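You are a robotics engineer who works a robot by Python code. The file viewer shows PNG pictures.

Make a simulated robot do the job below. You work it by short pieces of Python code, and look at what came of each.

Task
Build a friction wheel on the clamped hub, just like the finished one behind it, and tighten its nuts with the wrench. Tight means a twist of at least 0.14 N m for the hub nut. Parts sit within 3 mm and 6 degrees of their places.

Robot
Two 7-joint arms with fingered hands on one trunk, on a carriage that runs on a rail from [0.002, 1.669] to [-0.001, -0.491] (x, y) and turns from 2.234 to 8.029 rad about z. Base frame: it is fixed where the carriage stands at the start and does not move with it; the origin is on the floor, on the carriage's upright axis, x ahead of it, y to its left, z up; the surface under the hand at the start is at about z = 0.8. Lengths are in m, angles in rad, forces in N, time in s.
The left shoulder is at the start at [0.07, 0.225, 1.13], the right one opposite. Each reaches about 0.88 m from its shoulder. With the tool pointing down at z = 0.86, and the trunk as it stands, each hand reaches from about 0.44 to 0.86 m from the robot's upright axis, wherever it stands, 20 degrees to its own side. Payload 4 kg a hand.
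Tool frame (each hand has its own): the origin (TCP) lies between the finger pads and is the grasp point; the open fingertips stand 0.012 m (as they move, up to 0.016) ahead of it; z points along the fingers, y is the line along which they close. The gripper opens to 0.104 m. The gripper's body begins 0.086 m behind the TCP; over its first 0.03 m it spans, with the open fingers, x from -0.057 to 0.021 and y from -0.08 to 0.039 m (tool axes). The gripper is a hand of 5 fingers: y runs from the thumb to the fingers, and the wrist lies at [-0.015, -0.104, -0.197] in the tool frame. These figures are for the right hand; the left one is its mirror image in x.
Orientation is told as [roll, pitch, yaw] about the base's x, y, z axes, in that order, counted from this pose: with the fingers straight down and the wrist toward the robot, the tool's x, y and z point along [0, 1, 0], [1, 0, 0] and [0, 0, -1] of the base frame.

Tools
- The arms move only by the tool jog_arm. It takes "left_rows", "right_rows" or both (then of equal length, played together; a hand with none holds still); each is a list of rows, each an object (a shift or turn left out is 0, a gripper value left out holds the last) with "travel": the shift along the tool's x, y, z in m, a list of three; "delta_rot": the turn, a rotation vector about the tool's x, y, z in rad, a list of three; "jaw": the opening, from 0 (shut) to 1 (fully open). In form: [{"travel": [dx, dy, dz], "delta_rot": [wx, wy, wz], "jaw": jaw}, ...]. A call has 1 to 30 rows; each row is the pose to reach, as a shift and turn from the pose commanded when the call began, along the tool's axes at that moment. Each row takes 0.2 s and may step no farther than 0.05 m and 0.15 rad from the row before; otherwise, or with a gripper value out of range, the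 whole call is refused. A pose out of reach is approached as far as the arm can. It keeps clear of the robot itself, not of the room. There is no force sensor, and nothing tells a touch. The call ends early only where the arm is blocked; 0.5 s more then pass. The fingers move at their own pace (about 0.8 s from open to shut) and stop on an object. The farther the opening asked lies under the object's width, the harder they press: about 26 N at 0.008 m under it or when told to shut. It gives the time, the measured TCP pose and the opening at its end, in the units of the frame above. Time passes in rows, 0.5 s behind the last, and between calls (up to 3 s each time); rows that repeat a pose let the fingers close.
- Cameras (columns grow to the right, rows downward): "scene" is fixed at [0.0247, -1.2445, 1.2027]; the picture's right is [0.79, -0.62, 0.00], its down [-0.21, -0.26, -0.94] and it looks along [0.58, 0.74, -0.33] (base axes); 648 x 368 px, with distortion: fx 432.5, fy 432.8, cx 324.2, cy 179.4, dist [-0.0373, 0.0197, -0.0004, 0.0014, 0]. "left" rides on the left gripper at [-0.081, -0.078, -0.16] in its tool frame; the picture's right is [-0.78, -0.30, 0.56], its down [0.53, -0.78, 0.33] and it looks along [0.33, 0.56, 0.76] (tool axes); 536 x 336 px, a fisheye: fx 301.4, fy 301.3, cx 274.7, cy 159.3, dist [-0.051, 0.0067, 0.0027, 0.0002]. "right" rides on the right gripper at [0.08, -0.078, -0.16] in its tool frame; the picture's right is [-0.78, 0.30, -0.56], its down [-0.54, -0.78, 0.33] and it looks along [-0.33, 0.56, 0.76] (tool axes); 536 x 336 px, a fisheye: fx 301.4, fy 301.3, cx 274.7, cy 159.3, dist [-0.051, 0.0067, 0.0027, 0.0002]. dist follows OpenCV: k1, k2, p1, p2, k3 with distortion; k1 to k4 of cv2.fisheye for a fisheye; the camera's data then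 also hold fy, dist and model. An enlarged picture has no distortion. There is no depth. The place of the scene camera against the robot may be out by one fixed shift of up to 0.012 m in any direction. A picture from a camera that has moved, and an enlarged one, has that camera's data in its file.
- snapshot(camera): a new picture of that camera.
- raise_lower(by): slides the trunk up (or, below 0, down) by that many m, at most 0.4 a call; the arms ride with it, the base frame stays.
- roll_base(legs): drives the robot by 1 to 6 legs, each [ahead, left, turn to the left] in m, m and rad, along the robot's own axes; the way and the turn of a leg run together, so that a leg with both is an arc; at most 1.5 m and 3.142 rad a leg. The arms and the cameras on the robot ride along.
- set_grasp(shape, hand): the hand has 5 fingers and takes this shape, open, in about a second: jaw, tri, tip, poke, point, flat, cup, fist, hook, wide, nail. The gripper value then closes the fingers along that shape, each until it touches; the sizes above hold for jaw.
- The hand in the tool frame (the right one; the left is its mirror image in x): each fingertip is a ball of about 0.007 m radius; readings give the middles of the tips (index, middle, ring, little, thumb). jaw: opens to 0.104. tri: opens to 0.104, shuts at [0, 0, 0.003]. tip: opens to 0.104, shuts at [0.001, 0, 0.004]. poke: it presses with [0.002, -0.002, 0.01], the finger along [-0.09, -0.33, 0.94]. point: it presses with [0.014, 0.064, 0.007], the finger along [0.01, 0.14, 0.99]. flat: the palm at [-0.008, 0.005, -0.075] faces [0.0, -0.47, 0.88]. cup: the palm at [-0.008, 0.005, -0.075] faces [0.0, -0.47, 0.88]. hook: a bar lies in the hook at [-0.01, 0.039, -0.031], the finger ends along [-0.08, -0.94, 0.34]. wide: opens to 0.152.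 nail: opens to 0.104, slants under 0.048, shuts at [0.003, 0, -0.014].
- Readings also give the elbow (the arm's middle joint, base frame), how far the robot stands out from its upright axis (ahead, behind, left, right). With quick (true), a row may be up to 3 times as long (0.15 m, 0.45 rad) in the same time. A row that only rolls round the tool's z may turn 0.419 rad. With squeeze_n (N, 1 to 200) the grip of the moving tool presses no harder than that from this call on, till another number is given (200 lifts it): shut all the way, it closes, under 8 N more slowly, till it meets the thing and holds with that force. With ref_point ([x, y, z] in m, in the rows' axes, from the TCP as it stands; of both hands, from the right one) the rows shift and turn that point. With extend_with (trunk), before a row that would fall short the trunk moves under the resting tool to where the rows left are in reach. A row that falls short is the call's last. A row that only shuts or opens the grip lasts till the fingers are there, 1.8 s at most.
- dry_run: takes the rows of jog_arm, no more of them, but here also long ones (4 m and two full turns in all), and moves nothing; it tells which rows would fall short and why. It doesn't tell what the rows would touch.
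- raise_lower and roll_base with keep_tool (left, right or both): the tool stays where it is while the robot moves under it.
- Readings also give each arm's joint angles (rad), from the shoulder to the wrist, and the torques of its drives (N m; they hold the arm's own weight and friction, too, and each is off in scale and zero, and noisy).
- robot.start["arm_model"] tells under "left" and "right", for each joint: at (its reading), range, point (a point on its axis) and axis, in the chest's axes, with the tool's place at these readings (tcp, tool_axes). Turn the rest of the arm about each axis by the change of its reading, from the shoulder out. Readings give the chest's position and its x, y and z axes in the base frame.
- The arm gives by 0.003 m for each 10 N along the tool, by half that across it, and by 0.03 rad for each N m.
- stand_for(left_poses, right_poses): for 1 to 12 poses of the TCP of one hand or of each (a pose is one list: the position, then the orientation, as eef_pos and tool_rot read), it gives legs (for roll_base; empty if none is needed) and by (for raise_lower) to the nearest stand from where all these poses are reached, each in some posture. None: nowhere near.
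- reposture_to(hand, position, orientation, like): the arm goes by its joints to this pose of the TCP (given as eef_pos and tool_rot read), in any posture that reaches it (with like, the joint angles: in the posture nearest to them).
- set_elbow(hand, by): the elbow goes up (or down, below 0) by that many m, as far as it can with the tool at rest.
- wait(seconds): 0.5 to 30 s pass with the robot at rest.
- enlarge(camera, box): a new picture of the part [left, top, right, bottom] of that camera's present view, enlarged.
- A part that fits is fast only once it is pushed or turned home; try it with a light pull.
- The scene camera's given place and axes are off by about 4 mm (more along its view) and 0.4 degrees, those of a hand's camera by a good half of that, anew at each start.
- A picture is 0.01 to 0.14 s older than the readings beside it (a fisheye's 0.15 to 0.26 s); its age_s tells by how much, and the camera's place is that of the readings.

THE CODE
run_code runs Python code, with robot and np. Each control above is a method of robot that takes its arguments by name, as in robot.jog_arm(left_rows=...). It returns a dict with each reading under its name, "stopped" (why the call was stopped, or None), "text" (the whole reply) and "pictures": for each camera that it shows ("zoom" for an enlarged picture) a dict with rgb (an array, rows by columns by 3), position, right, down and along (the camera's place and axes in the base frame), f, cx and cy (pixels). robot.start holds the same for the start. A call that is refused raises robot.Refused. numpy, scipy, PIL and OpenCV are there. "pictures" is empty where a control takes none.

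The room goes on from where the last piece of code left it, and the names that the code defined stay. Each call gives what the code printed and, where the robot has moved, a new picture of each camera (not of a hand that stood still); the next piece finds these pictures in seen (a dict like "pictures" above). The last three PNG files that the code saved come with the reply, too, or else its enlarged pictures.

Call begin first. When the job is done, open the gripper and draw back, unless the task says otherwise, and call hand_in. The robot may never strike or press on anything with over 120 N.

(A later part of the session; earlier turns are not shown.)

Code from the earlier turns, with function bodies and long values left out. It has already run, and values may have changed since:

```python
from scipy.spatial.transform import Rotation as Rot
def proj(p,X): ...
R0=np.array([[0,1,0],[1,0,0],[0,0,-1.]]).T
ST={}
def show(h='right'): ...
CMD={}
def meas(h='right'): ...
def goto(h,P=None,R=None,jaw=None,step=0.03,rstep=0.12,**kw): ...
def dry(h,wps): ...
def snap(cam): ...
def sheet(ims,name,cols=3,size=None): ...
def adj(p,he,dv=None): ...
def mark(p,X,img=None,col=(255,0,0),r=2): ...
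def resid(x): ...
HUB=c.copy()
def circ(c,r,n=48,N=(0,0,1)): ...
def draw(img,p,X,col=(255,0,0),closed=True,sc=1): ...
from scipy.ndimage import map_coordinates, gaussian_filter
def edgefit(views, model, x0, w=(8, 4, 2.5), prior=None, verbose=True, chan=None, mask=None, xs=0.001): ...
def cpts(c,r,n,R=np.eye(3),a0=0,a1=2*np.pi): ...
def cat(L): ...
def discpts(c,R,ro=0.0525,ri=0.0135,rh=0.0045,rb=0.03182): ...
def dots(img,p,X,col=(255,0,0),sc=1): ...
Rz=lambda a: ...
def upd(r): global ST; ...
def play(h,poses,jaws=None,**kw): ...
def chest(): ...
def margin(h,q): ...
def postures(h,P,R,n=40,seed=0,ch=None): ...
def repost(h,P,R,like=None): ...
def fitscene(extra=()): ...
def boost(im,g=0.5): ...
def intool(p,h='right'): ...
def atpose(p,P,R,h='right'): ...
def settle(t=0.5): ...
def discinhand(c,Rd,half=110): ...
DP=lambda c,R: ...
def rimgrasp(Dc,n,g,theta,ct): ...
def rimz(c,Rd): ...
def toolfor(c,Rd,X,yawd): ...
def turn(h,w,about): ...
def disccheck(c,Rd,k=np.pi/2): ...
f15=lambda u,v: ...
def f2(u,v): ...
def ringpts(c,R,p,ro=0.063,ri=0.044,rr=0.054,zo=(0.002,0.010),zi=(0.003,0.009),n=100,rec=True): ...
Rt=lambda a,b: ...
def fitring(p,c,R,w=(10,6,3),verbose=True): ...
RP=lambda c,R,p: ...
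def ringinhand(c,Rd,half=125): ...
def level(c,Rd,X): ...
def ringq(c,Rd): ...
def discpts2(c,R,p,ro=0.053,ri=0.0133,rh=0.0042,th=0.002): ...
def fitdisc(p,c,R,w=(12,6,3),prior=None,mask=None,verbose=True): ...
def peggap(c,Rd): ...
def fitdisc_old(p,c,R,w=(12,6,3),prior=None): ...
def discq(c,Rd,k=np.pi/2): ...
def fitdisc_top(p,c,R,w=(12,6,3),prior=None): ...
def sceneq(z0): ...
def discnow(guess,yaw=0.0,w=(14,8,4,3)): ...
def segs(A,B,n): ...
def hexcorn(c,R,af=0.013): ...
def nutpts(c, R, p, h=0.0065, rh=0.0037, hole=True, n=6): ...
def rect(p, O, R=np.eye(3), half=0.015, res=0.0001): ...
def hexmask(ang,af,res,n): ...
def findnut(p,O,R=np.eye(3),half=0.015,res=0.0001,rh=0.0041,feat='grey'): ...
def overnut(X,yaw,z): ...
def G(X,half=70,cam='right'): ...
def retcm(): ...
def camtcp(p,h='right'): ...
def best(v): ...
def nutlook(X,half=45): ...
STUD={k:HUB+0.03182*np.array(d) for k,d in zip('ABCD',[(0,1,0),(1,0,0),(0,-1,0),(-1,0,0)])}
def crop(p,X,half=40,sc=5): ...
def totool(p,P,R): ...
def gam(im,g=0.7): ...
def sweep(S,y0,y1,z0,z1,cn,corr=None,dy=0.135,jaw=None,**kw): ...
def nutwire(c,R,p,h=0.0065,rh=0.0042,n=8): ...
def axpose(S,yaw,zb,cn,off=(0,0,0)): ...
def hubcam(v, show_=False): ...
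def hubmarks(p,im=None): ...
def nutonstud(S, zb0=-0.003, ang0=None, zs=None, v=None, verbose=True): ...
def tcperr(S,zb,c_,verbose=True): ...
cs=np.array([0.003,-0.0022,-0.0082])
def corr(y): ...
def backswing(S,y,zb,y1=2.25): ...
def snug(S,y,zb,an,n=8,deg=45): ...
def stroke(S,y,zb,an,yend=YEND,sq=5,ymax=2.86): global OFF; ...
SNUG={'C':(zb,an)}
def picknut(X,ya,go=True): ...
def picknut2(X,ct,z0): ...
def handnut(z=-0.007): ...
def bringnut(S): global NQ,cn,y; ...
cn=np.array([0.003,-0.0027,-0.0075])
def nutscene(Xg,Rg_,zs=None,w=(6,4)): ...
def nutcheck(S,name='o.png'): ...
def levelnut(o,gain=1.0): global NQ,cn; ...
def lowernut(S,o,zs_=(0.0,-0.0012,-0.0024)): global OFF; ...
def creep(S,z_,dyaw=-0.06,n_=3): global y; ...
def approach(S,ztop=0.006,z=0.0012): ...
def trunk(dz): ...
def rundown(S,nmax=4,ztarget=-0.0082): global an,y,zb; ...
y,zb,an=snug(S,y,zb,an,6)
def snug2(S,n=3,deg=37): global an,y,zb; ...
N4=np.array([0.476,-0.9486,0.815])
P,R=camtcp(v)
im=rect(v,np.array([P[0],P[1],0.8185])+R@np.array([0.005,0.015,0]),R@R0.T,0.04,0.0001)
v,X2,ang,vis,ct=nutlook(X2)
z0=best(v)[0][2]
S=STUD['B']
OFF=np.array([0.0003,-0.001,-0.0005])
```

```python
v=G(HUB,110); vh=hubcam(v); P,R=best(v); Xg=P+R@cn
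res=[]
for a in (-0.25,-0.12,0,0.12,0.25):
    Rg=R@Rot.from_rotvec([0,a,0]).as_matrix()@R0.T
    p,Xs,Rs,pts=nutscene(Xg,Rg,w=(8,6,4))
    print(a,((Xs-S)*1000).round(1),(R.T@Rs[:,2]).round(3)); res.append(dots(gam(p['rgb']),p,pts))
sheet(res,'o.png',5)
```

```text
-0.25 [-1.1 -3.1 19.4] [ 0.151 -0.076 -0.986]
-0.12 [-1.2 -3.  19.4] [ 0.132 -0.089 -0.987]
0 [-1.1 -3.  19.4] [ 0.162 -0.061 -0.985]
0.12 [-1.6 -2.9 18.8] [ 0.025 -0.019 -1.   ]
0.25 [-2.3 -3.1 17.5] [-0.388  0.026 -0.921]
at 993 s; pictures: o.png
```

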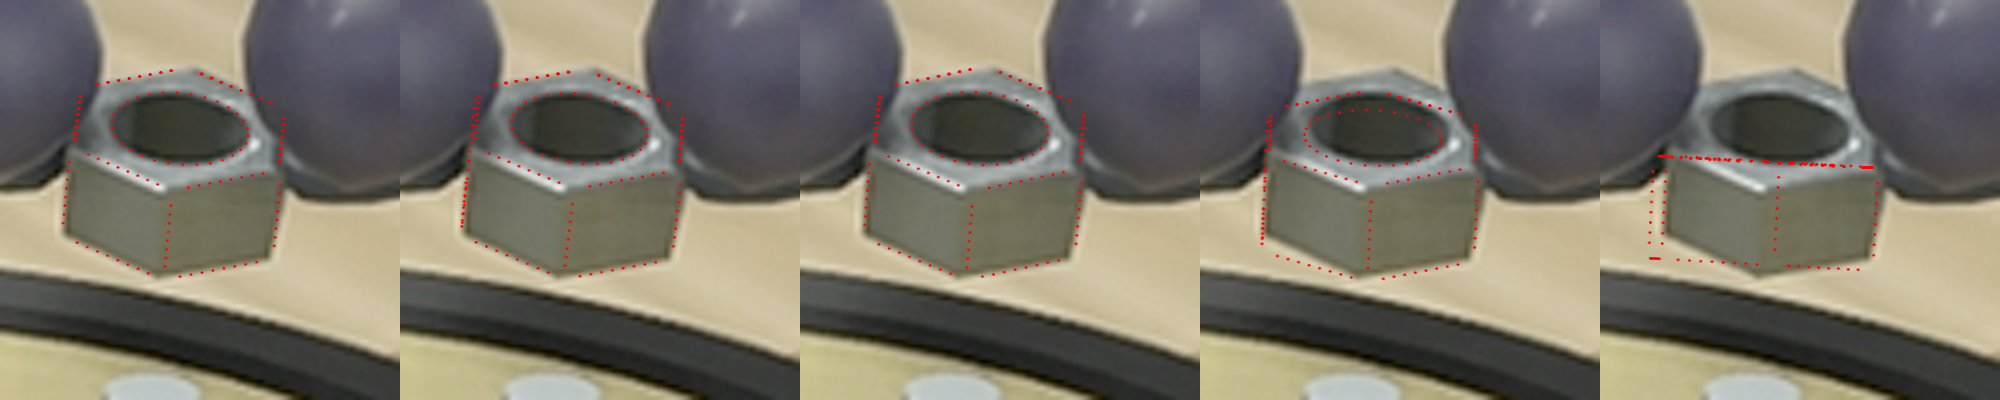

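```python
NQ=Rot.from_rotvec([0.06,0.15,0]).as_matrix(); cn=np.array([0.003,-0.0026,-0.0073]); y=2.2
goto('right',*axpose(S,y,0.010,cn,OFF),step=0.003,rstep=0.05); settle()
goto('right',*axpose(S,y,0.004,cn,OFF),step=0.002); settle(); o=nutcheck(S)
```

```text
hand [ 5.8 -0.7 -7.3] read [ 0.4 -2.1  4.7] cam [-3.8 -0.1  4.6] scene [-1.3 -1.5  4.7] both [-3.1 -1.9  5.9] [0.0012, 0.0012] axis [-0.019  0.008  1.   ] bottom [-3.  -1.9  5.9] open 0.0063
at 996 s; pictures: scene, right, o.png
```

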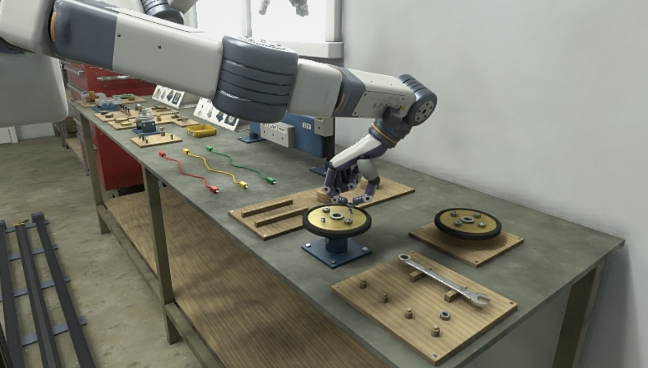

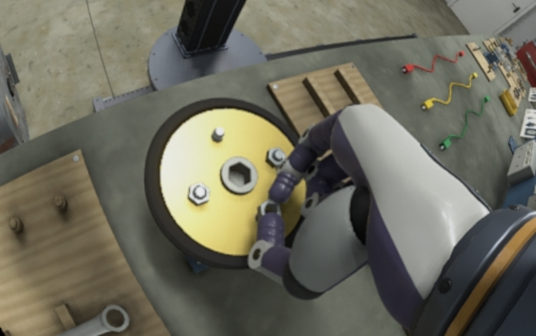

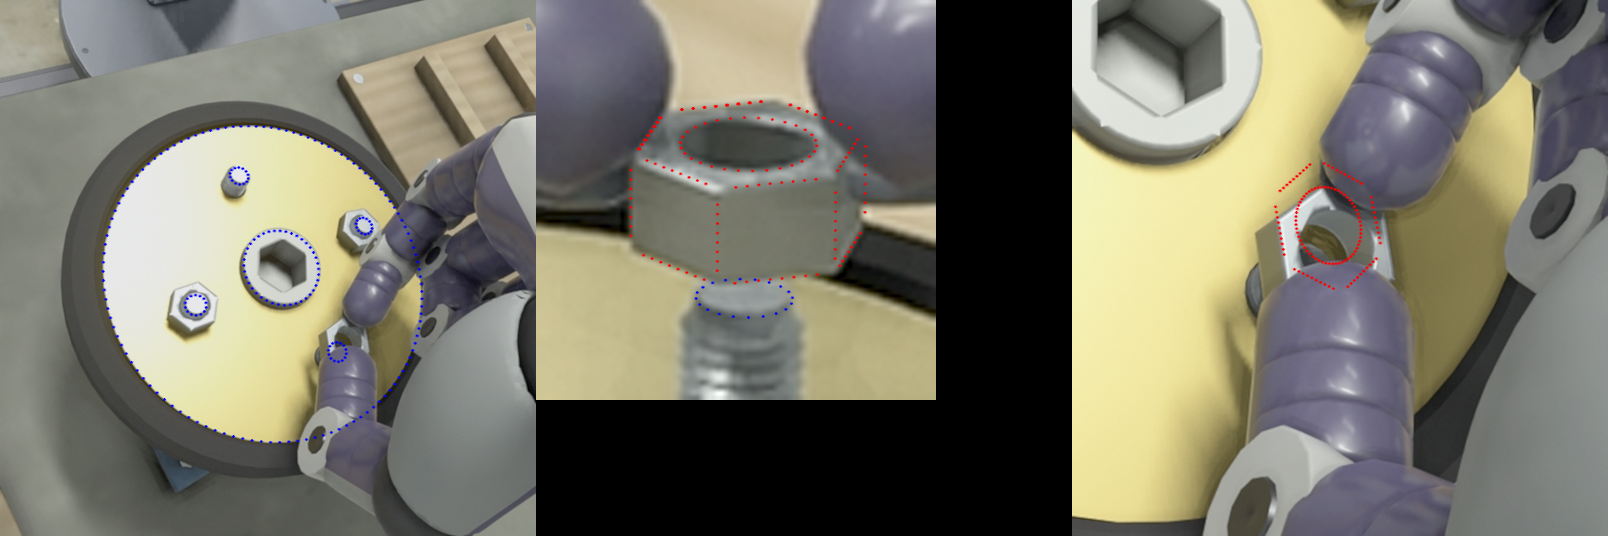

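```python
def handnut(z=-0.007,c0=None,rng=0.0014):
    c0=cn if c0 is None else c0
    P,R=meas(); vz=intool(G(P+R@np.array([0.003,-0.002,z]),45)); bst=[]
    im=gaussian_filter(vz['rgb'].astype(float),(1,1,0)); gy,gx=np.gradient(im,axis=(0,1))
    purple=lambda uv:(lambda c:(c[:,2]>c[:,1]*1.12))(im[np.clip(uv[:,1].round().astype(int),0,535),np.clip(uv[:,0].round().astype(int),0,535)])
    def m(x,p):
        c_=np.array([x[0],x[1],z]); Rn=NQ.T@Rz(x[2])@R0.T; C=hexcorn(c_,Rn,0.0127); C2=hexcorn(c_-Rn[:,2]*0.0063,Rn,0.013)
        d=p['position']-c_; vis=[i for i in range(6) if ((C2[i]+C2[(i+1)%6])/2-c_+Rn[:,2]*0.0063)@d>0.0002]
        return cat([segs(C[i],C[(i+1)%6],10) for i in range(6)]+[segs(C2[i],C2[(i+1)%6],10) for i in vis]+[cpts(c_,0.0042,60,Rn)])
    for x_ in c0[0]+np.arange(-rng,rng+1e-6,0.0002):
        for y_ in c0[1]+np.arange(-rng,rng+1e-6,0.0002):
          for a_ in (-0.08,0,0.08):
            X,Xn=m([x_,y_,a_],vz); uv=proj(vz,X); t=proj(vz,Xn)-uv; t/=np.linalg.norm(t,axis=1,keepdims=True)
            i=uv[:,1].round().astype(int); j=uv[:,0].round().astype(int); g=np.linalg.norm(gx[i,j]*t[:,1:2]-gy[i,j]*t[:,0:1],axis=1)*~purple(uv)
            bst.append((np.sqrt(np.minimum(g,12)).mean(),x_,y_,a_))
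    _,x_,y_,a_=max(bst); x=edgefit([vz],m,[x_,y_,a_],w=(4,3),verbose=False,mask=lambda p,uv:~purple(uv),xs=[1e-3,1e-3,0.1])
    return np.array([x[0],x[1],z]),dots(gam(vz['rgb']),vz,m(x,vz)[0])
o=nutcheck(S)
```

```text
hand [ 4.1 -2.6 -7.3] read [ 0.4 -2.1  4.7] cam [-1.4 -0.6  4.5] scene [-0.9 -1.   4.4] both [-1.2 -0.9  4.6] [0.0003, 0.0003] axis [-0.022  0.01   1.   ] bottom [-1.1 -1.   4.6] open 0.0063
at 996 s; pictures: o.png
```

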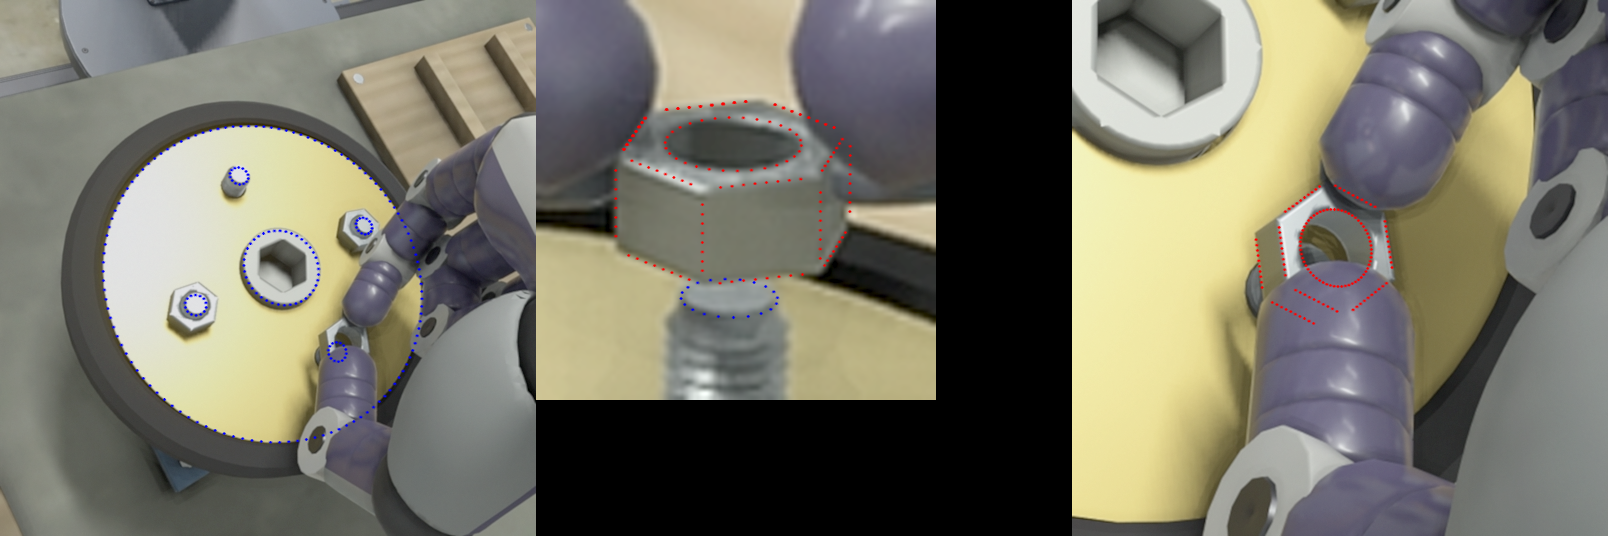

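```python
Rr=CMD['right'][1]; cnew=np.array([0.0041,-0.0026,-0.0073]); OFF=OFF+Rr@(cnew-cn); cn=cnew
BIAS=np.array([-0.0003,0.0001])
def centre(S,n=6,tol=0.00033):
    global OFF
    for k in range(n):
        o=approach(S); e=o[0][:2]-BIAS; print('OFF',(OFF*1000).round(2),'e',(e*1000).round(2))
        if ST['right_opening']<0.005 or np.hypot(*o[1][:2])>0.12: print('slipped?'); break
        if np.hypot(*e)<tol: print('centred'); break
        OFF=OFF-np.r_[e,0]*(0.8 if np.hypot(*e)>0.001 else 0.5)
        OFF[2]-=np.clip(o[0][2]-0.0012,-0.001,0.001)*0.5
    return o
OFF=OFF-np.r_[o[0][:2]-BIAS,0]
o=centre(S)
```

```text
hand [ 4.  -2.7 -7.3] read [ 1.1 -1.9  1.7] cam [ 0.7 -0.1  1.6] scene [ 0.9 -1.   1.7] both [ 1.  -0.4  1.6] [0.0004, 0.0004] axis [-0.015 -0.003  1.   ] bottom [ 1.1 -0.4  1.6] open 0.0066
OFF [ 0.18 -0.54 -0.34] e [ 1.35 -0.52]
hand [ 4.1 -2.6 -7.3] read [-0.3 -0.5  1.1] cam [-0.7  1.1  1.2] scene [-0.9  0.7  1.1] both [-0.7  1.1  1. ] [0.0001, 0.0001] axis [-0.028  0.001  1.   ] bottom [-0.5  1.1  1. ] open 0.0066
OFF [-0.91 -0.13 -0.55] e [-0.17  1.03]
hand [ 4.  -2.6 -7.3] read [-0.2 -1.6  1.6] cam [-0.  0.  1.] scene [ 0.1 -1.   1.3] both [ 0.2 -0.5  1.3] [0.0003, 0.0003] axis [-0.026 -0.002  1.   ] bottom [ 0.3 -0.5  1.3] open 0.0066
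OFF [-0.77 -0.96 -0.44] e [ 0.62 -0.56]
hand [ 4.  -2.6 -7.3] read [-0.7 -1.6  1.8] cam [-1.3 -0.1  0.5] scene [-1.2 -0.9  0.9] both [-1.2 -0.6  0.9] [0.0003, 0.0003] axis [-0.03  -0.003  1.   ] bottom [-1.  -0.5  0.9] open 0.0066
OFF [-1.08 -0.68 -0.5 ] e [-0.68 -0.65]
hand [ 4.  -2.6 -7.3] read [-1.4 -1.4  1.3] cam [-1.4  0.   0.7] scene [-1.2 -0.9  1.1] both [-1.3 -0.5  1.1] [0.0003, 0.0003] axis [-0.028 -0.006  1.   ] bottom [-1.1 -0.4  1.1] open 0.0066
OFF [-0.74 -0.36 -0.34] e [-0.77 -0.54]
hand [ 4.1 -2.6 -7.3] read [-0.9 -1.4  1.8] cam [-1.5  0.2  1.5] scene [-1.2 -0.5  1.8] both [-1.3 -0.3  1.9] [0.0003, 0.0003] axis [-0.029 -0.004  1.   ] bottom [-1.1 -0.2  1.9] open 0.0066
OFF [-0.35 -0.09 -0.31] e [-0.8  -0.34]
at 1015 s; pictures: scene, o.png
```

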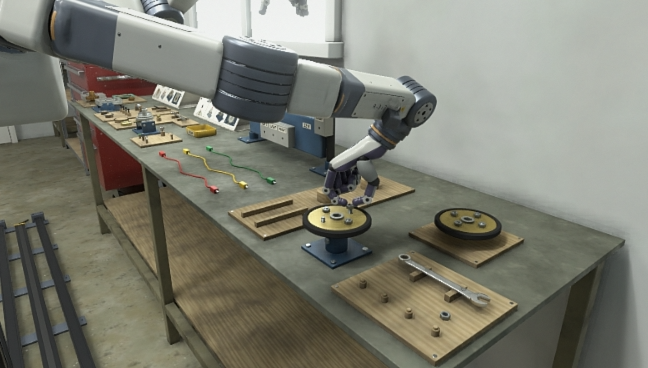

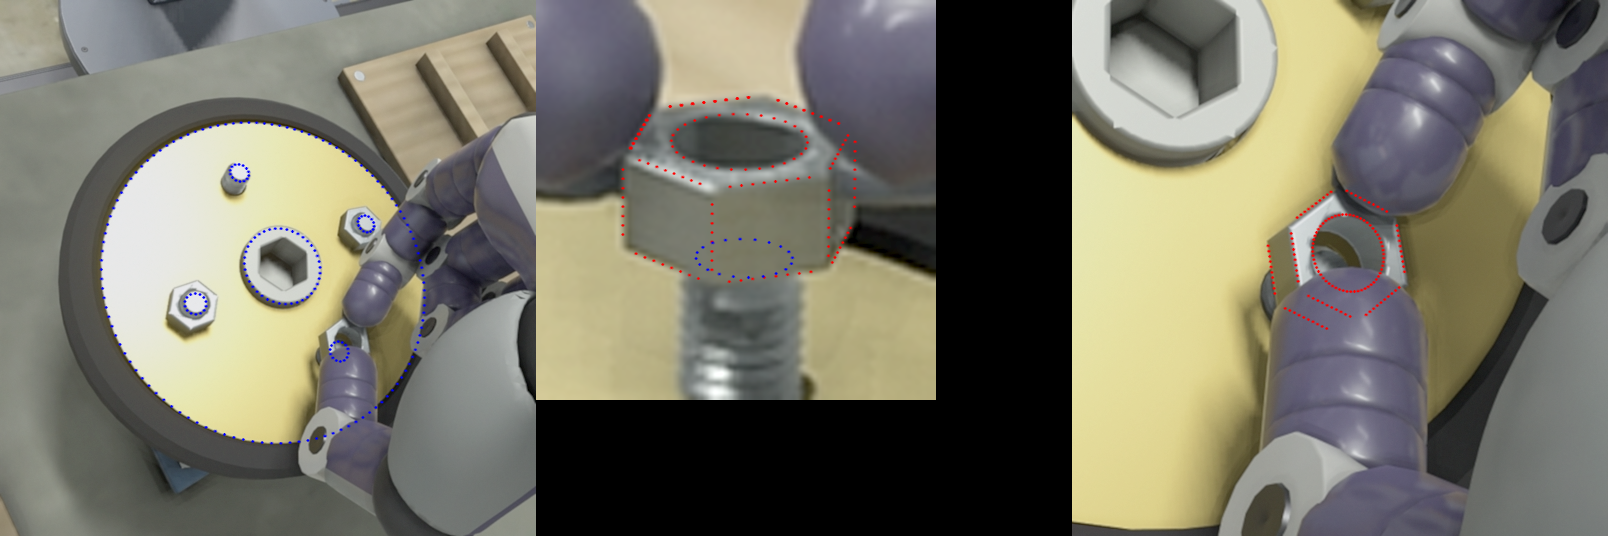

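```python
o=centre(S,10,tol=0.0004)
```

```text
hand [ 4.1 -2.5 -7.3] read [-0.7 -3.3  0.9] cam [-0.6  0.2  0.7] scene [-0.7 -1.2  1.4] both [-0.4 -0.4  1.1] [0.0003, 0.0003] axis [-0.031 -0.006  1.   ] bottom [-0.2 -0.3  1.1] open 0.0066
OFF [ 0.04  0.08 -0.67] e [ 0.09 -0.42]
hand [ 4.2 -2.3 -7.3] read [-0.7 -1.9  1.4] cam [-0.6  1.6  0.4] scene [-0.7 -0.1  0.9] both [-0.3  1.   0.7] [0.0005, 0.0005] axis [-0.031 -0.008  0.999] bottom [-0.1  1.   0.7] open 0.0066
OFF [-0.    0.29 -0.64] e [0.23 0.92]
hand [ 4.  -2.7 -7.3] read [ 0.2 -1.5  2. ] cam [-0.3  0.9  1.2] scene [-0.2 -0.1  1.7] both [-0.1  0.4  1.7] [0.0003, 0.0003] axis [-0.03  -0.007  1.   ] bottom [0.1 0.4 1.7] open 0.0066
OFF [-0.11 -0.17 -0.38] e [0.38 0.32]
hand [ 4.  -2.6 -7.3] read [ 1.2 -1.1  0.1] cam [1.  1.2 0.7] scene [1.  0.3 0.7] both [1.2 0.9 0.7] [0.0003, 0.0003] axis [-0.029 -0.012  0.999] bottom [1.4 1.  0.7] open 0.0066
OFF [-0.31 -0.33 -0.62] e [1.66 0.89]
hand [ 4.2 -2.3 -7.3] read [-1.8 -1.8  2.2] cam [-2.6  0.8  1.8] scene [-2.3 -0.4  2.1] both [-2.3  0.2  2.1] [0.0005, 0.0005] axis [-0.036  0.003  0.999] bottom [-2.1  0.2  2.1] open 0.0066
OFF [-1.63 -1.04 -0.35] e [-1.8   0.09]
hand [ 4.  -2.6 -7.3] read [ 0.5 -2.   1.4] cam [-0.4 -0.2  0.8] scene [-0.1 -1.   1.1] both [-0.2 -0.7  1.2] [0.0003, 0.0003] axis [-0.035 -0.011  0.999] bottom [-0.  -0.6  1.2] open 0.0066
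OFF [-0.19 -1.12 -0.8 ] e [ 0.29 -0.71]
hand [ 4.4 -2.4 -7.3] read [-1.3 -1.9  1.5] cam [-1.7  0.6  1.3] scene [-1.6 -0.5  1.5] both [-1.4  0.2  1.4] [0.0004, 0.0004] axis [-0.047 -0.015  0.999] bottom [-1.1  0.3  1.4] open 0.0066
OFF [-0.33 -0.76 -0.78] e [-0.82  0.19]
hand [ 4.4 -2.4 -7.3] read [-1.1 -2.3  2.2] cam [-1.1 -0.2  1.5] scene [-1.  -1.4  1.8] both [-0.9 -0.7  1.8] [0.0004, 0.0004] axis [-0.051 -0.014  0.999] bottom [-0.5 -0.6  1.8] open 0.0066
OFF [ 0.08 -0.86 -0.89] e [-0.24 -0.73]
hand [ 4.3 -2.7 -7.3] read [ 0.9 -1.4  1.4] cam [-0.1  0.5  1.5] scene [ 0.1 -0.2  1.3] both [0.1 0.3 1.3] [0.0003, 0.0003] axis [-0.05  -0.018  0.999] bottom [0.5 0.4 1.3] open 0.0066
OFF [ 0.2  -0.49 -1.19] e [0.76 0.32]
hand [ 4.3 -2.6 -7.3] read [ 0.5 -2.   1.3] cam [-0.7 -0.   1. ] scene [-0.5 -0.7  1.1] both [-0.5 -0.4  1.1] [0.0003, 0.0003] axis [-0.054 -0.022  0.998] bottom [-0.2 -0.2  1.1] open 0.0066
OFF [-0.18 -0.66 -1.25] e [ 0.11 -0.34]
centred
at 1046 s; pictures: scene, o.png
```

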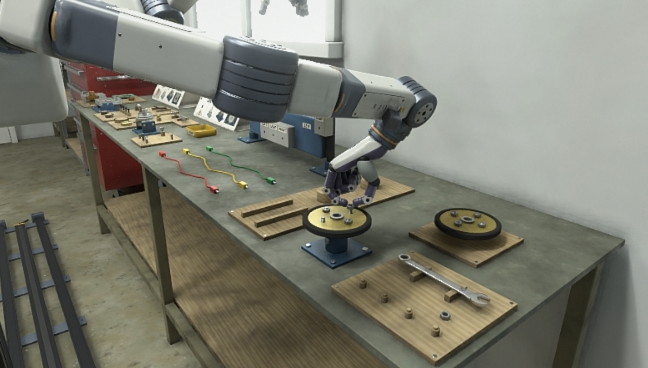

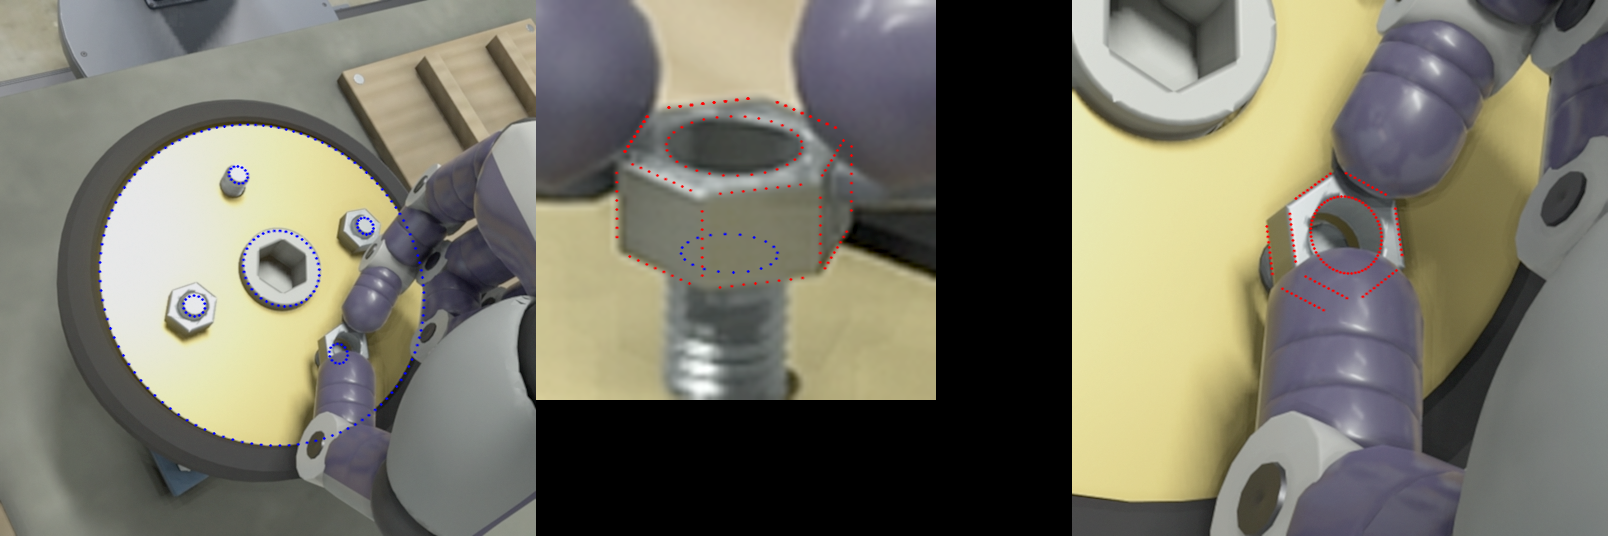

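```python
r=trunk(-0.002); settle(); o=nutcheck(S)
```

```text
hand [ 4.  -2.5 -7.3] read [ 0.5 -1.8 -1.3] cam [-0.8  0.5 -1.5] scene [-0.3 -0.4 -1.3] both [-0.5 -0.1 -1.1] [0.0004, 0.0004] axis [-0.058 -0.006  0.998] bottom [-0.2 -0.  -1.1] open 0.0066
at 1047 s; pictures: scene, o.png
```

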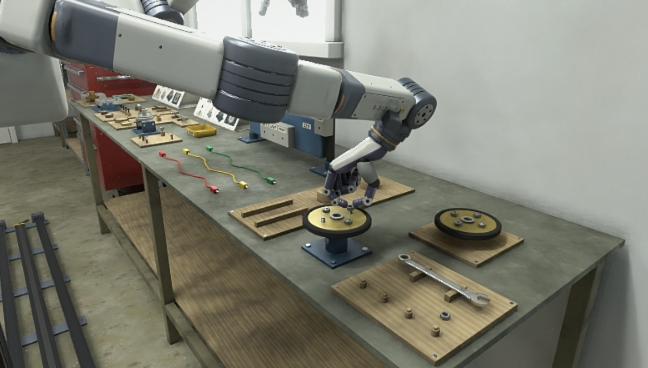

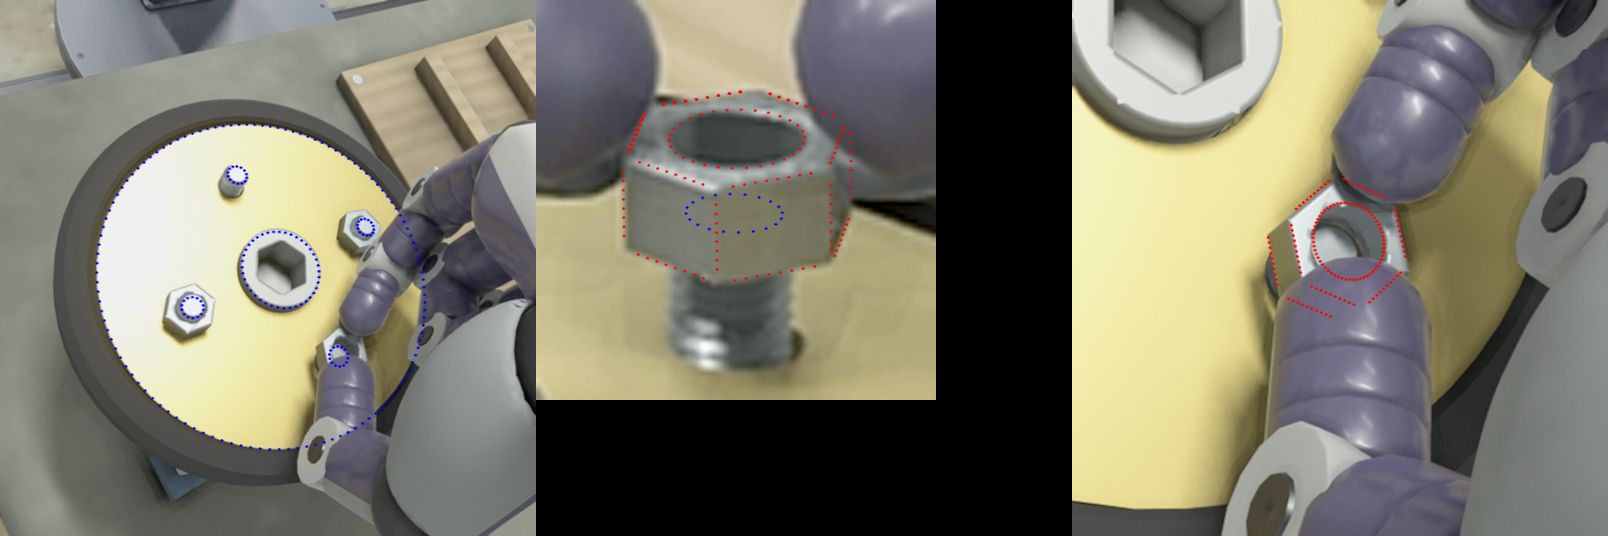

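```python
r=trunk(-0.0013); settle(); o=nutcheck(S)
```

```text
hand [ 3.6 -3.2 -7.3] read [-0.7 -1.  -2.7] cam [-0.2  0.2 -2.2] scene [-0.5 -0.4 -2.5] both [-0.1  0.3 -2.7] [0.0001, 0.0001] axis [-0.007 -0.007  1.   ] bottom [-0.1  0.3 -2.7] open 0.0065
at 1048 s; pictures: scene, o.png
```

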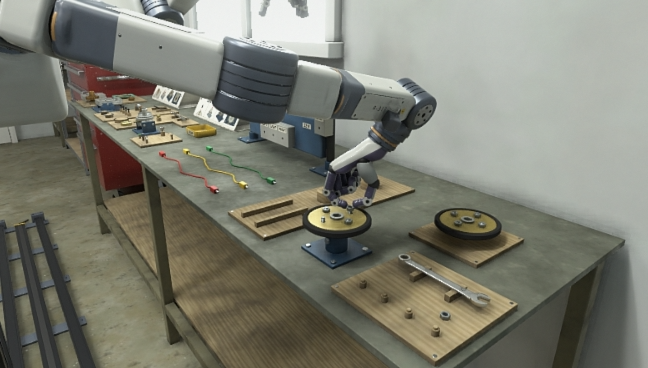

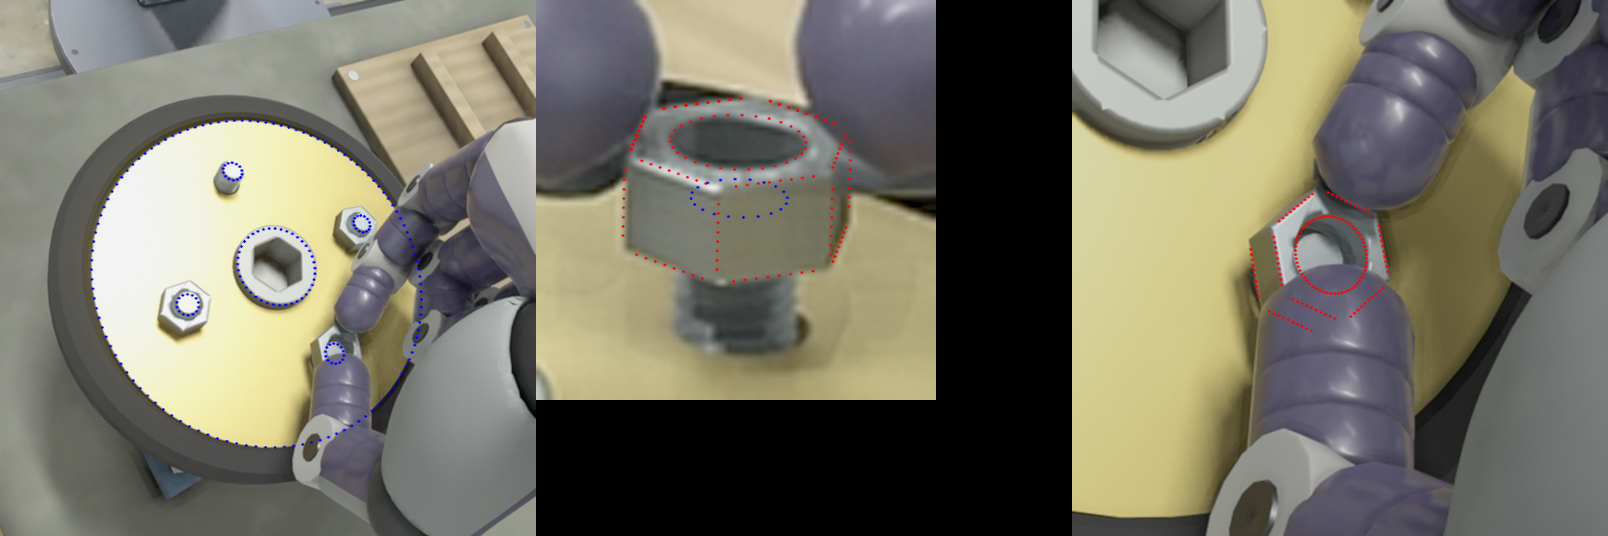

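```python
def releasenut(S):
    global NQ,OFF,zb,y,an
    goto('right',jaw=0.24); settle()
    goto('right',CMD['right'][0]+[0,0,0.008],step=0.004)
    NQ=np.eye(3); OFF=np.array([0.0006,-0.001,-0.0005]); zb=-0.0028; y=2.25
    goto('right',*axpose(S,y,zb+0.008,cs,corr(y)),step=0.004,rstep=0.05); settle()
    zb,an,im=nutonstud(S); return im
im=releasenut(S)
print(dry('right',[axpose(S,yy,0.0,cs) for yy in np.linspace(2.86,-1.5,12)]).split('\n')[0])
if -0.0033<zb<-0.002: rundown(S,2)
```

```text
nut bottom -2.69 mm, angle 10.2, lateral -0.17, score 2.67
right hand would fall short: row 11, 12 (row 11: joint 7 at its end (1 is at the shoulder); short by 0.0 m and 1.833 rad; another posture of the arm reaches the last pose; with extend_with the robot looks for a place from which the rows are in reach)
stroke 216 deg, e0 [ 0.3 -0.1 -0.2] e1 [-0.6 -0.9  0.7] open 0.0074 0.0074 expect angle 34.1 z -3.44 elbow [0.238, -0.7807, 1.0992] OFF [ 0.6 -1.  -0.5]
nut bottom -3.31 mm, angle 39.6, lateral -0.04, score 2.69
stroke 246 deg, e0 [-0.4 -0.7  0.7] e1 [-1.8 -1.   0.9] open 0.006 0.0058 expect angle 34.1 z -4.16 elbow [0.243, -0.7823, 1.1011] OFF [ 0.6 -1.  -0.5]
nut bottom -4.16 mm, angle 39.5, lateral -0.03, score 2.68
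at 1095 s; pictures: scene, right, o.png
```

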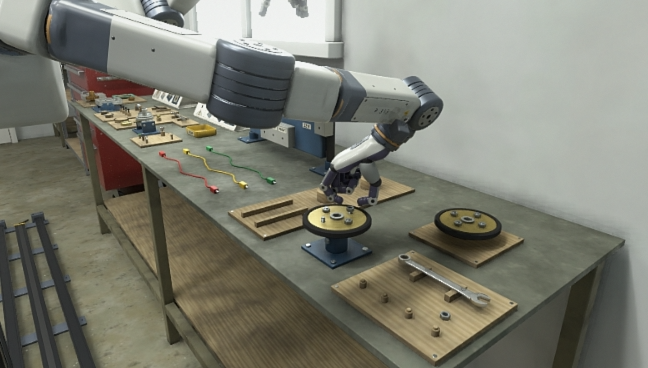

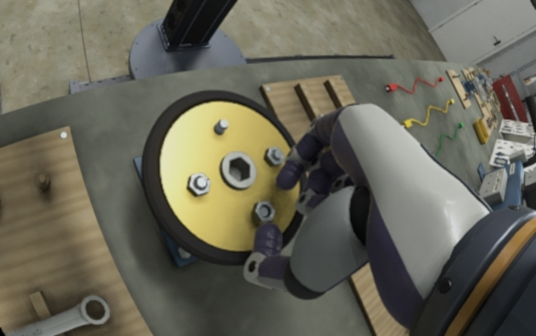

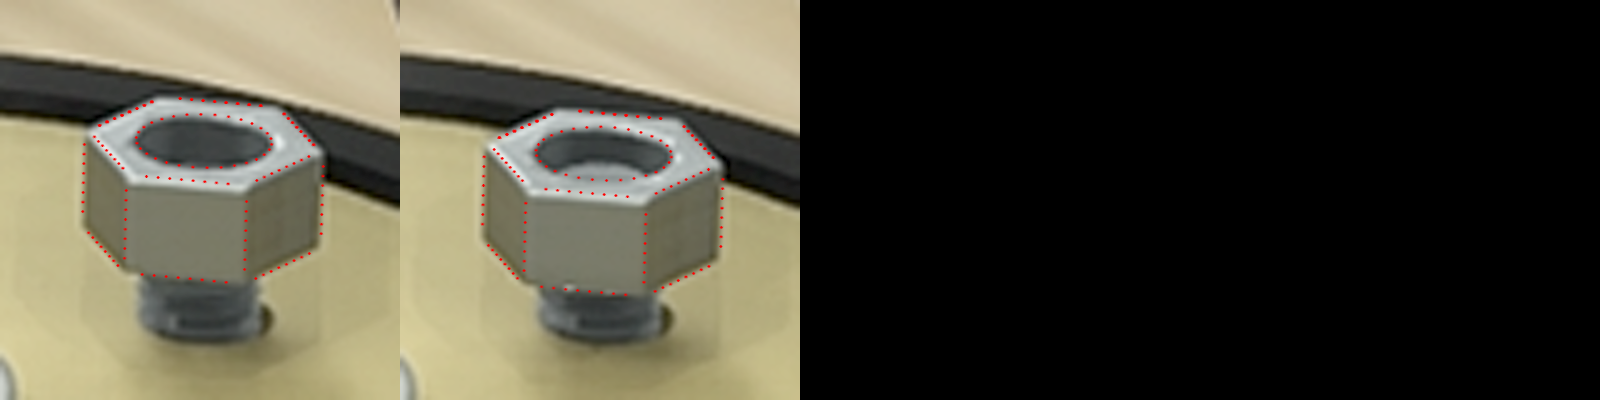

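```python
rundown(S,2)
cs=np.array([0.003,-0.0022,-0.0072])
rundown(S,3,ztarget=-0.0083)
```

```text
stroke 245 deg, e0 [ 0.2  0.2 -0.5] e1 [-1.2 -0.8  0.8] open 0.0079 0.0062 expect angle 34.1 z -5.01 elbow [0.2409, -0.783, 1.105] OFF [ 0.6 -1.  -0.5]
nut bottom -4.95 mm, angle 38.6, lateral -0.05, score 2.61
stroke 245 deg, e0 [-0.4 -0.2  0.9] e1 [-1.  -1.3  0.6] open 0.0071 0.0064 expect angle 34.1 z -5.80 elbow [0.2408, -0.7873, 1.1088] OFF [ 0.8 -0.9 -1. ]
nut bottom -5.78 mm, angle 40.3, lateral -0.07, score 2.62
stroke 246 deg, e0 [-0.3 -0.2 -0.1] e1 [-1.  -1.1 -0.1] open 0.0073 0.0063 expect angle 34.1 z -6.63 elbow [0.245, -0.7849, 1.1074] OFF [ 0.8 -0.9 -1. ]
nut bottom -6.62 mm, angle 39.8, lateral -0.06, score 2.52
stroke 246 deg, e0 [-0.2 -0.2 -0.5] e1 [ 0.  -0.5 -0.1] open 0.0074 0.0069 expect angle 34.1 z -7.48 elbow [0.243, -0.7832, 1.1128] OFF [ 0.8 -0.9 -1. ]
nut bottom -7.45 mm, angle 39.6, lateral -0.09, score 2.34
stroke 245 deg, e0 [ 0.2 -0.6  0.7] e1 [ 0.2 -0.8  0.1] open 0.0062 0.0058 expect angle 34.5 z -8.30 elbow [0.2439, -0.784, 1.1126] OFF [ 0.8 -0.9 -1. ]
nut bottom -8.29 mm, angle 40.4, lateral -0.09, score 2.25
at 1206 s; pictures: scene, right, o.png
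```

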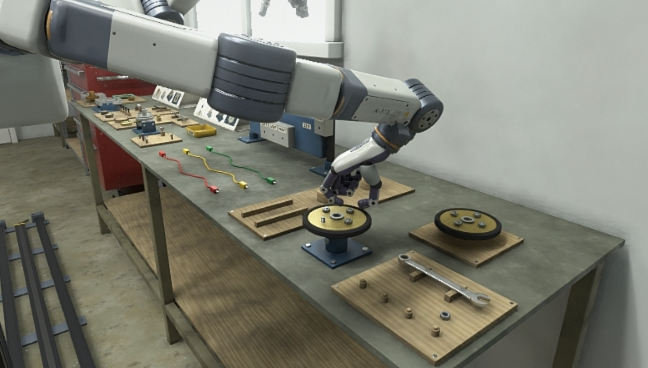

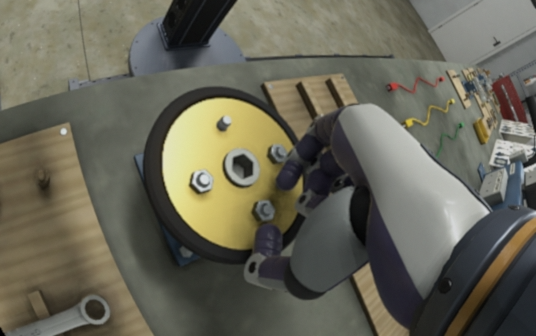

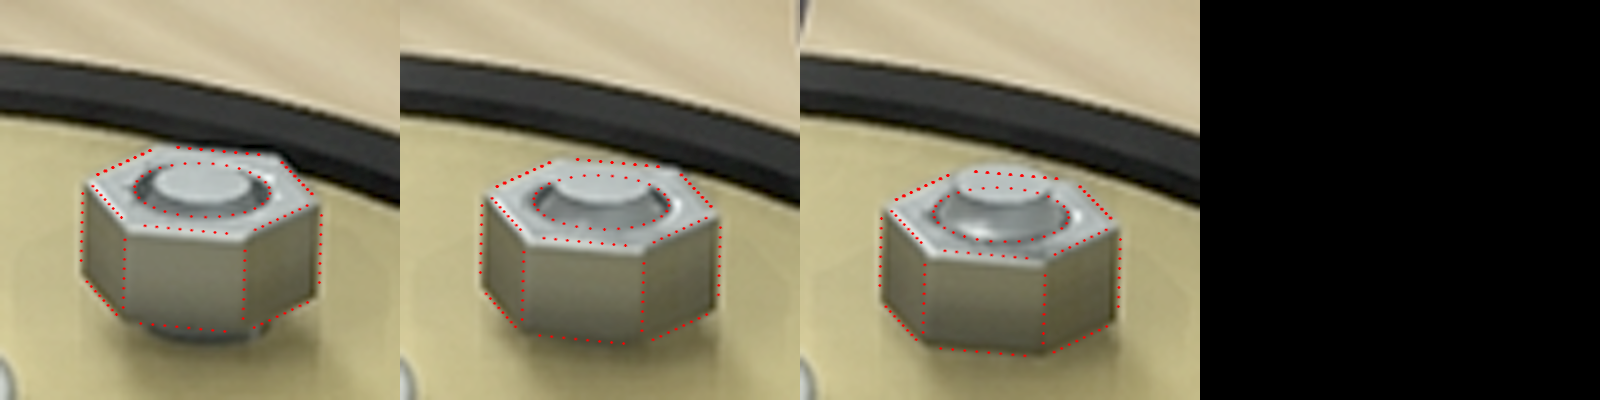

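```python
snug2(S,8,deg=44)
```

```text
stroke 44 deg, e0 [-0.1 -0.3 -0. ] e1 [ 0.2  0.7 -0. ] open 0.0073 0.0072 expect angle 56.4 z -8.44 elbow [0.2699, -0.7779, 1.1391] OFF [ 0.8 -0.9 -1. ]
nut bottom -8.47 mm, angle 55.6, lateral -0.05, score 2.10
turned 44.8
stroke 44 deg, e0 [ 2.1  1.2 -0.6] e1 [ 1.8  0.2 -0. ] open 0.0063 0.007 expect angle 11.6 z -8.62 elbow [0.1974, -0.8219, 1.1478] OFF [-0.2 -1.5 -0.7]
nut bottom -8.59 mm, angle 17.6, lateral -0.10, score 2.37
turned 38.0
stroke 44 deg, e0 [0.4 0.1 0.3] e1 [1.7 1.2 1. ] open 0.0068 0.0051 expect angle 33.6 z -8.75 elbow [0.2345, -0.8028, 1.1352] OFF [-0.2 -1.5 -0.7]
nut bottom -8.72 mm, angle 28.8, lateral -0.08, score 2.23
turned 48.8
stroke 44 deg, e0 [-0.9 -0.1  0.5] e1 [0.6 0.2 0. ] open 0.0079 0.0077 expect angle 44.8 z -8.80 elbow [0.2515, -0.7892, 1.1368] OFF [ 0.3 -1.5 -0.9]
nut bottom -8.92 mm, angle 58.1, lateral -0.11, score 2.13
turned 30.7
stroke 44 deg, e0 [ 0.4 -1.1 -0.1] e1 [ 3.9 -0.2  0.5] open 0.0071 0.0067 expect angle 14.1 z -8.80 elbow [0.2013, -0.82, 1.1455] OFF [ 0.1 -0.9 -0.8]
nut bottom -8.80 mm, angle 53.2, lateral -0.05, score 2.14
turned 5.0
at 1264 s; pictures: scene, o.png
```

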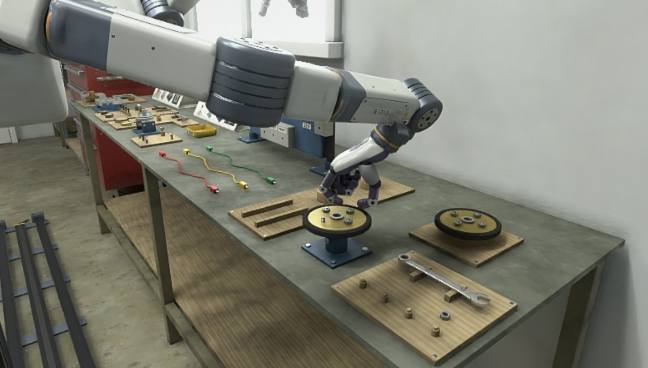

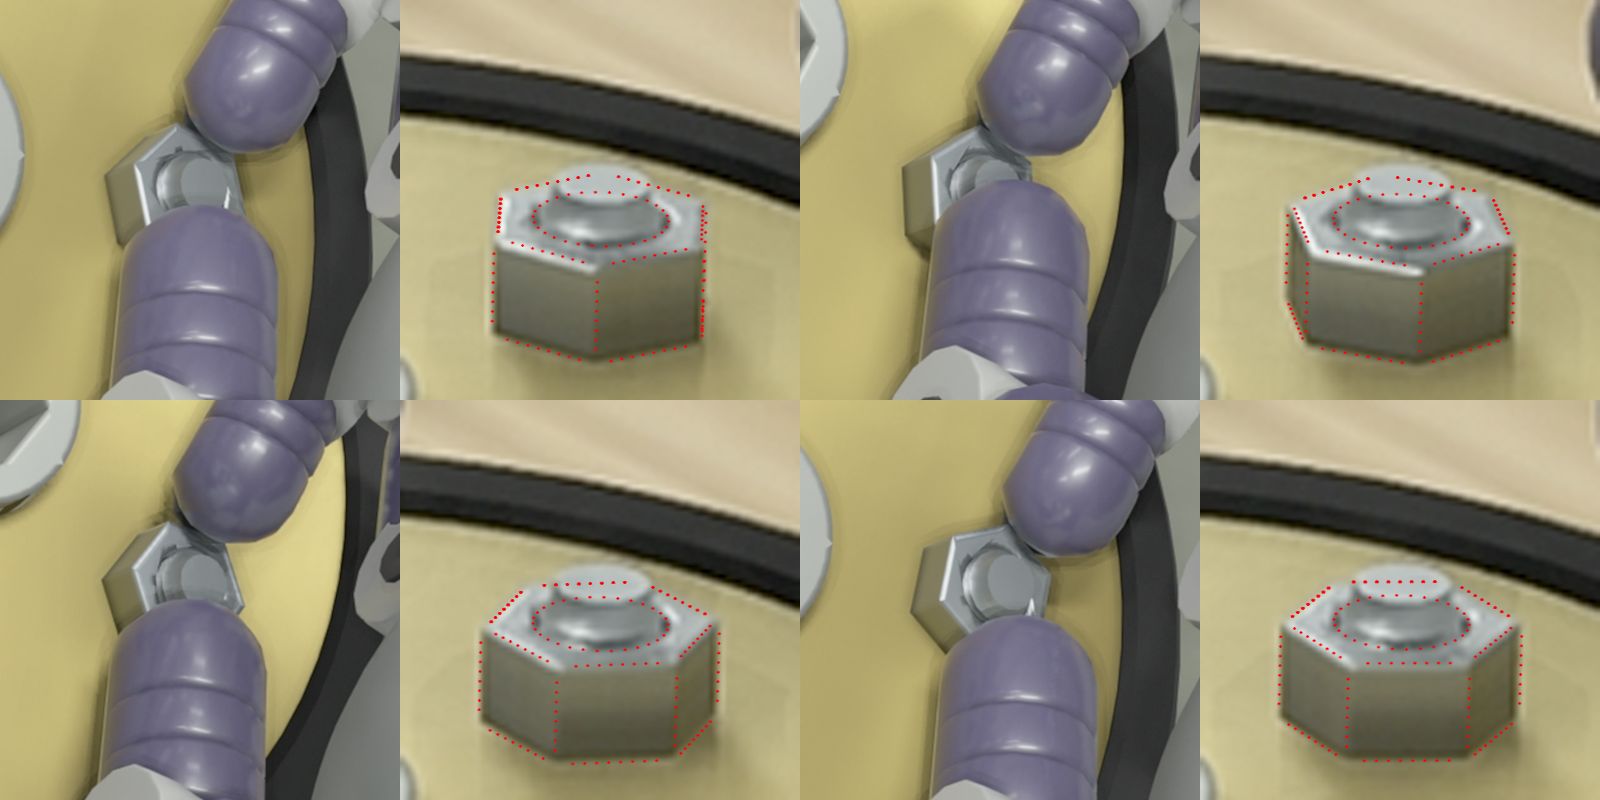

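```python
SNUG['B']=(zb,an)
goto('right',CMD['right'][0]+[0,0,0.02],step=0.01)
goto('right',np.r_[CMD['right'][0][:2],0.93],step=0.015)
goto('right',np.array([0.48,-0.70,0.93]),[0,0,0.5])
X2,ct,z0=picknut(N4,-78)
```

```text
every row is in reach
nut [ 0.4786 -0.9468  0.815 ] 40 in tool [ 5.8 -3.3 13.3] tips mid [  2.6  -0.4 -14.2] err [-0.2 -1.2  0.3]
nut [ 0.4783 -0.949   0.815 ] 41 in tool [ 2.7 -1.6  1.7] tips mid [  2.6  -0.4 -14.2] err [ 0.7 -1.9  0.5]
at 1278 s; pictures: scene, right, o.png
```

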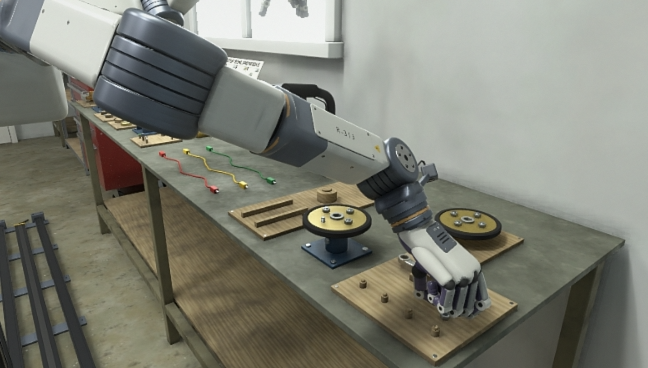

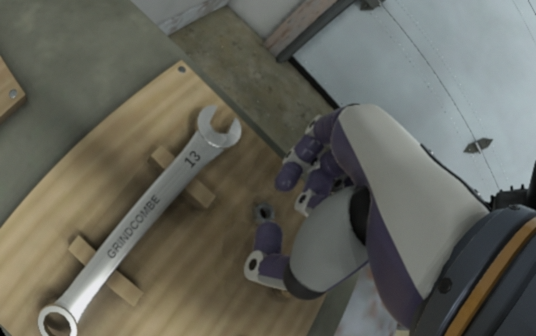

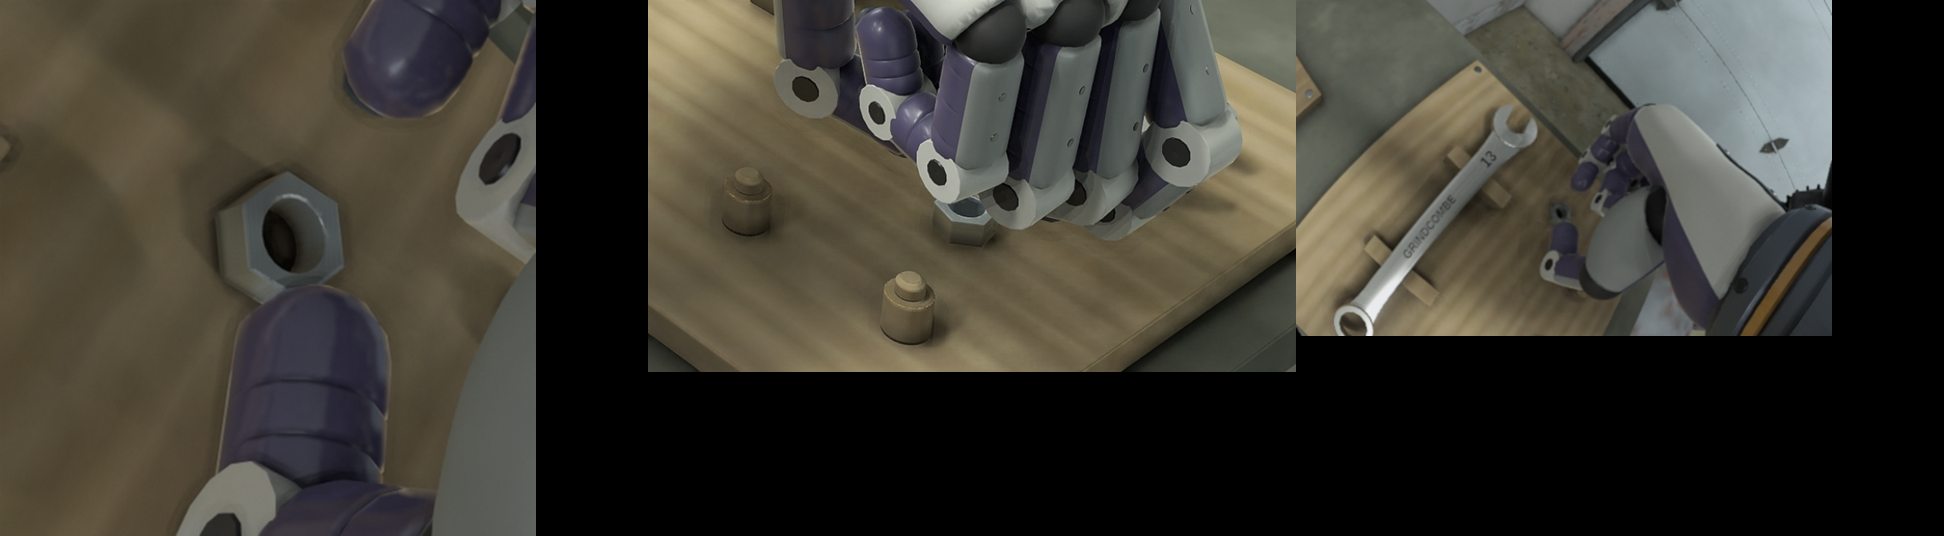

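```python
picknut2(X2,ct,z0)
```

```text
nut [ 0.4782 -0.9478  0.815 ] 40 in tool [ 4.  -1.8 -5.9] tips mid [  2.6  -0.4 -14.2] err [-0.5 -1.7  0.6]
nut [ 0.4788 -0.9477  0.815 ] 40 in tool [ 3.  -2.4 -8.7] tips mid [  2.6  -0.4 -14.2] err [-0.2 -2.   1.1]
[0.0031, 0.0184, -0.0139] [0.002, -0.0192, -0.0145]
0.0074 [0.0045, 0.0105, -0.0127] [0.0026, -0.0141, -0.0146] [-0.459  -0.8009  2.0663]
0.0069
at 1284 s; pictures: scene, right, o.png
```

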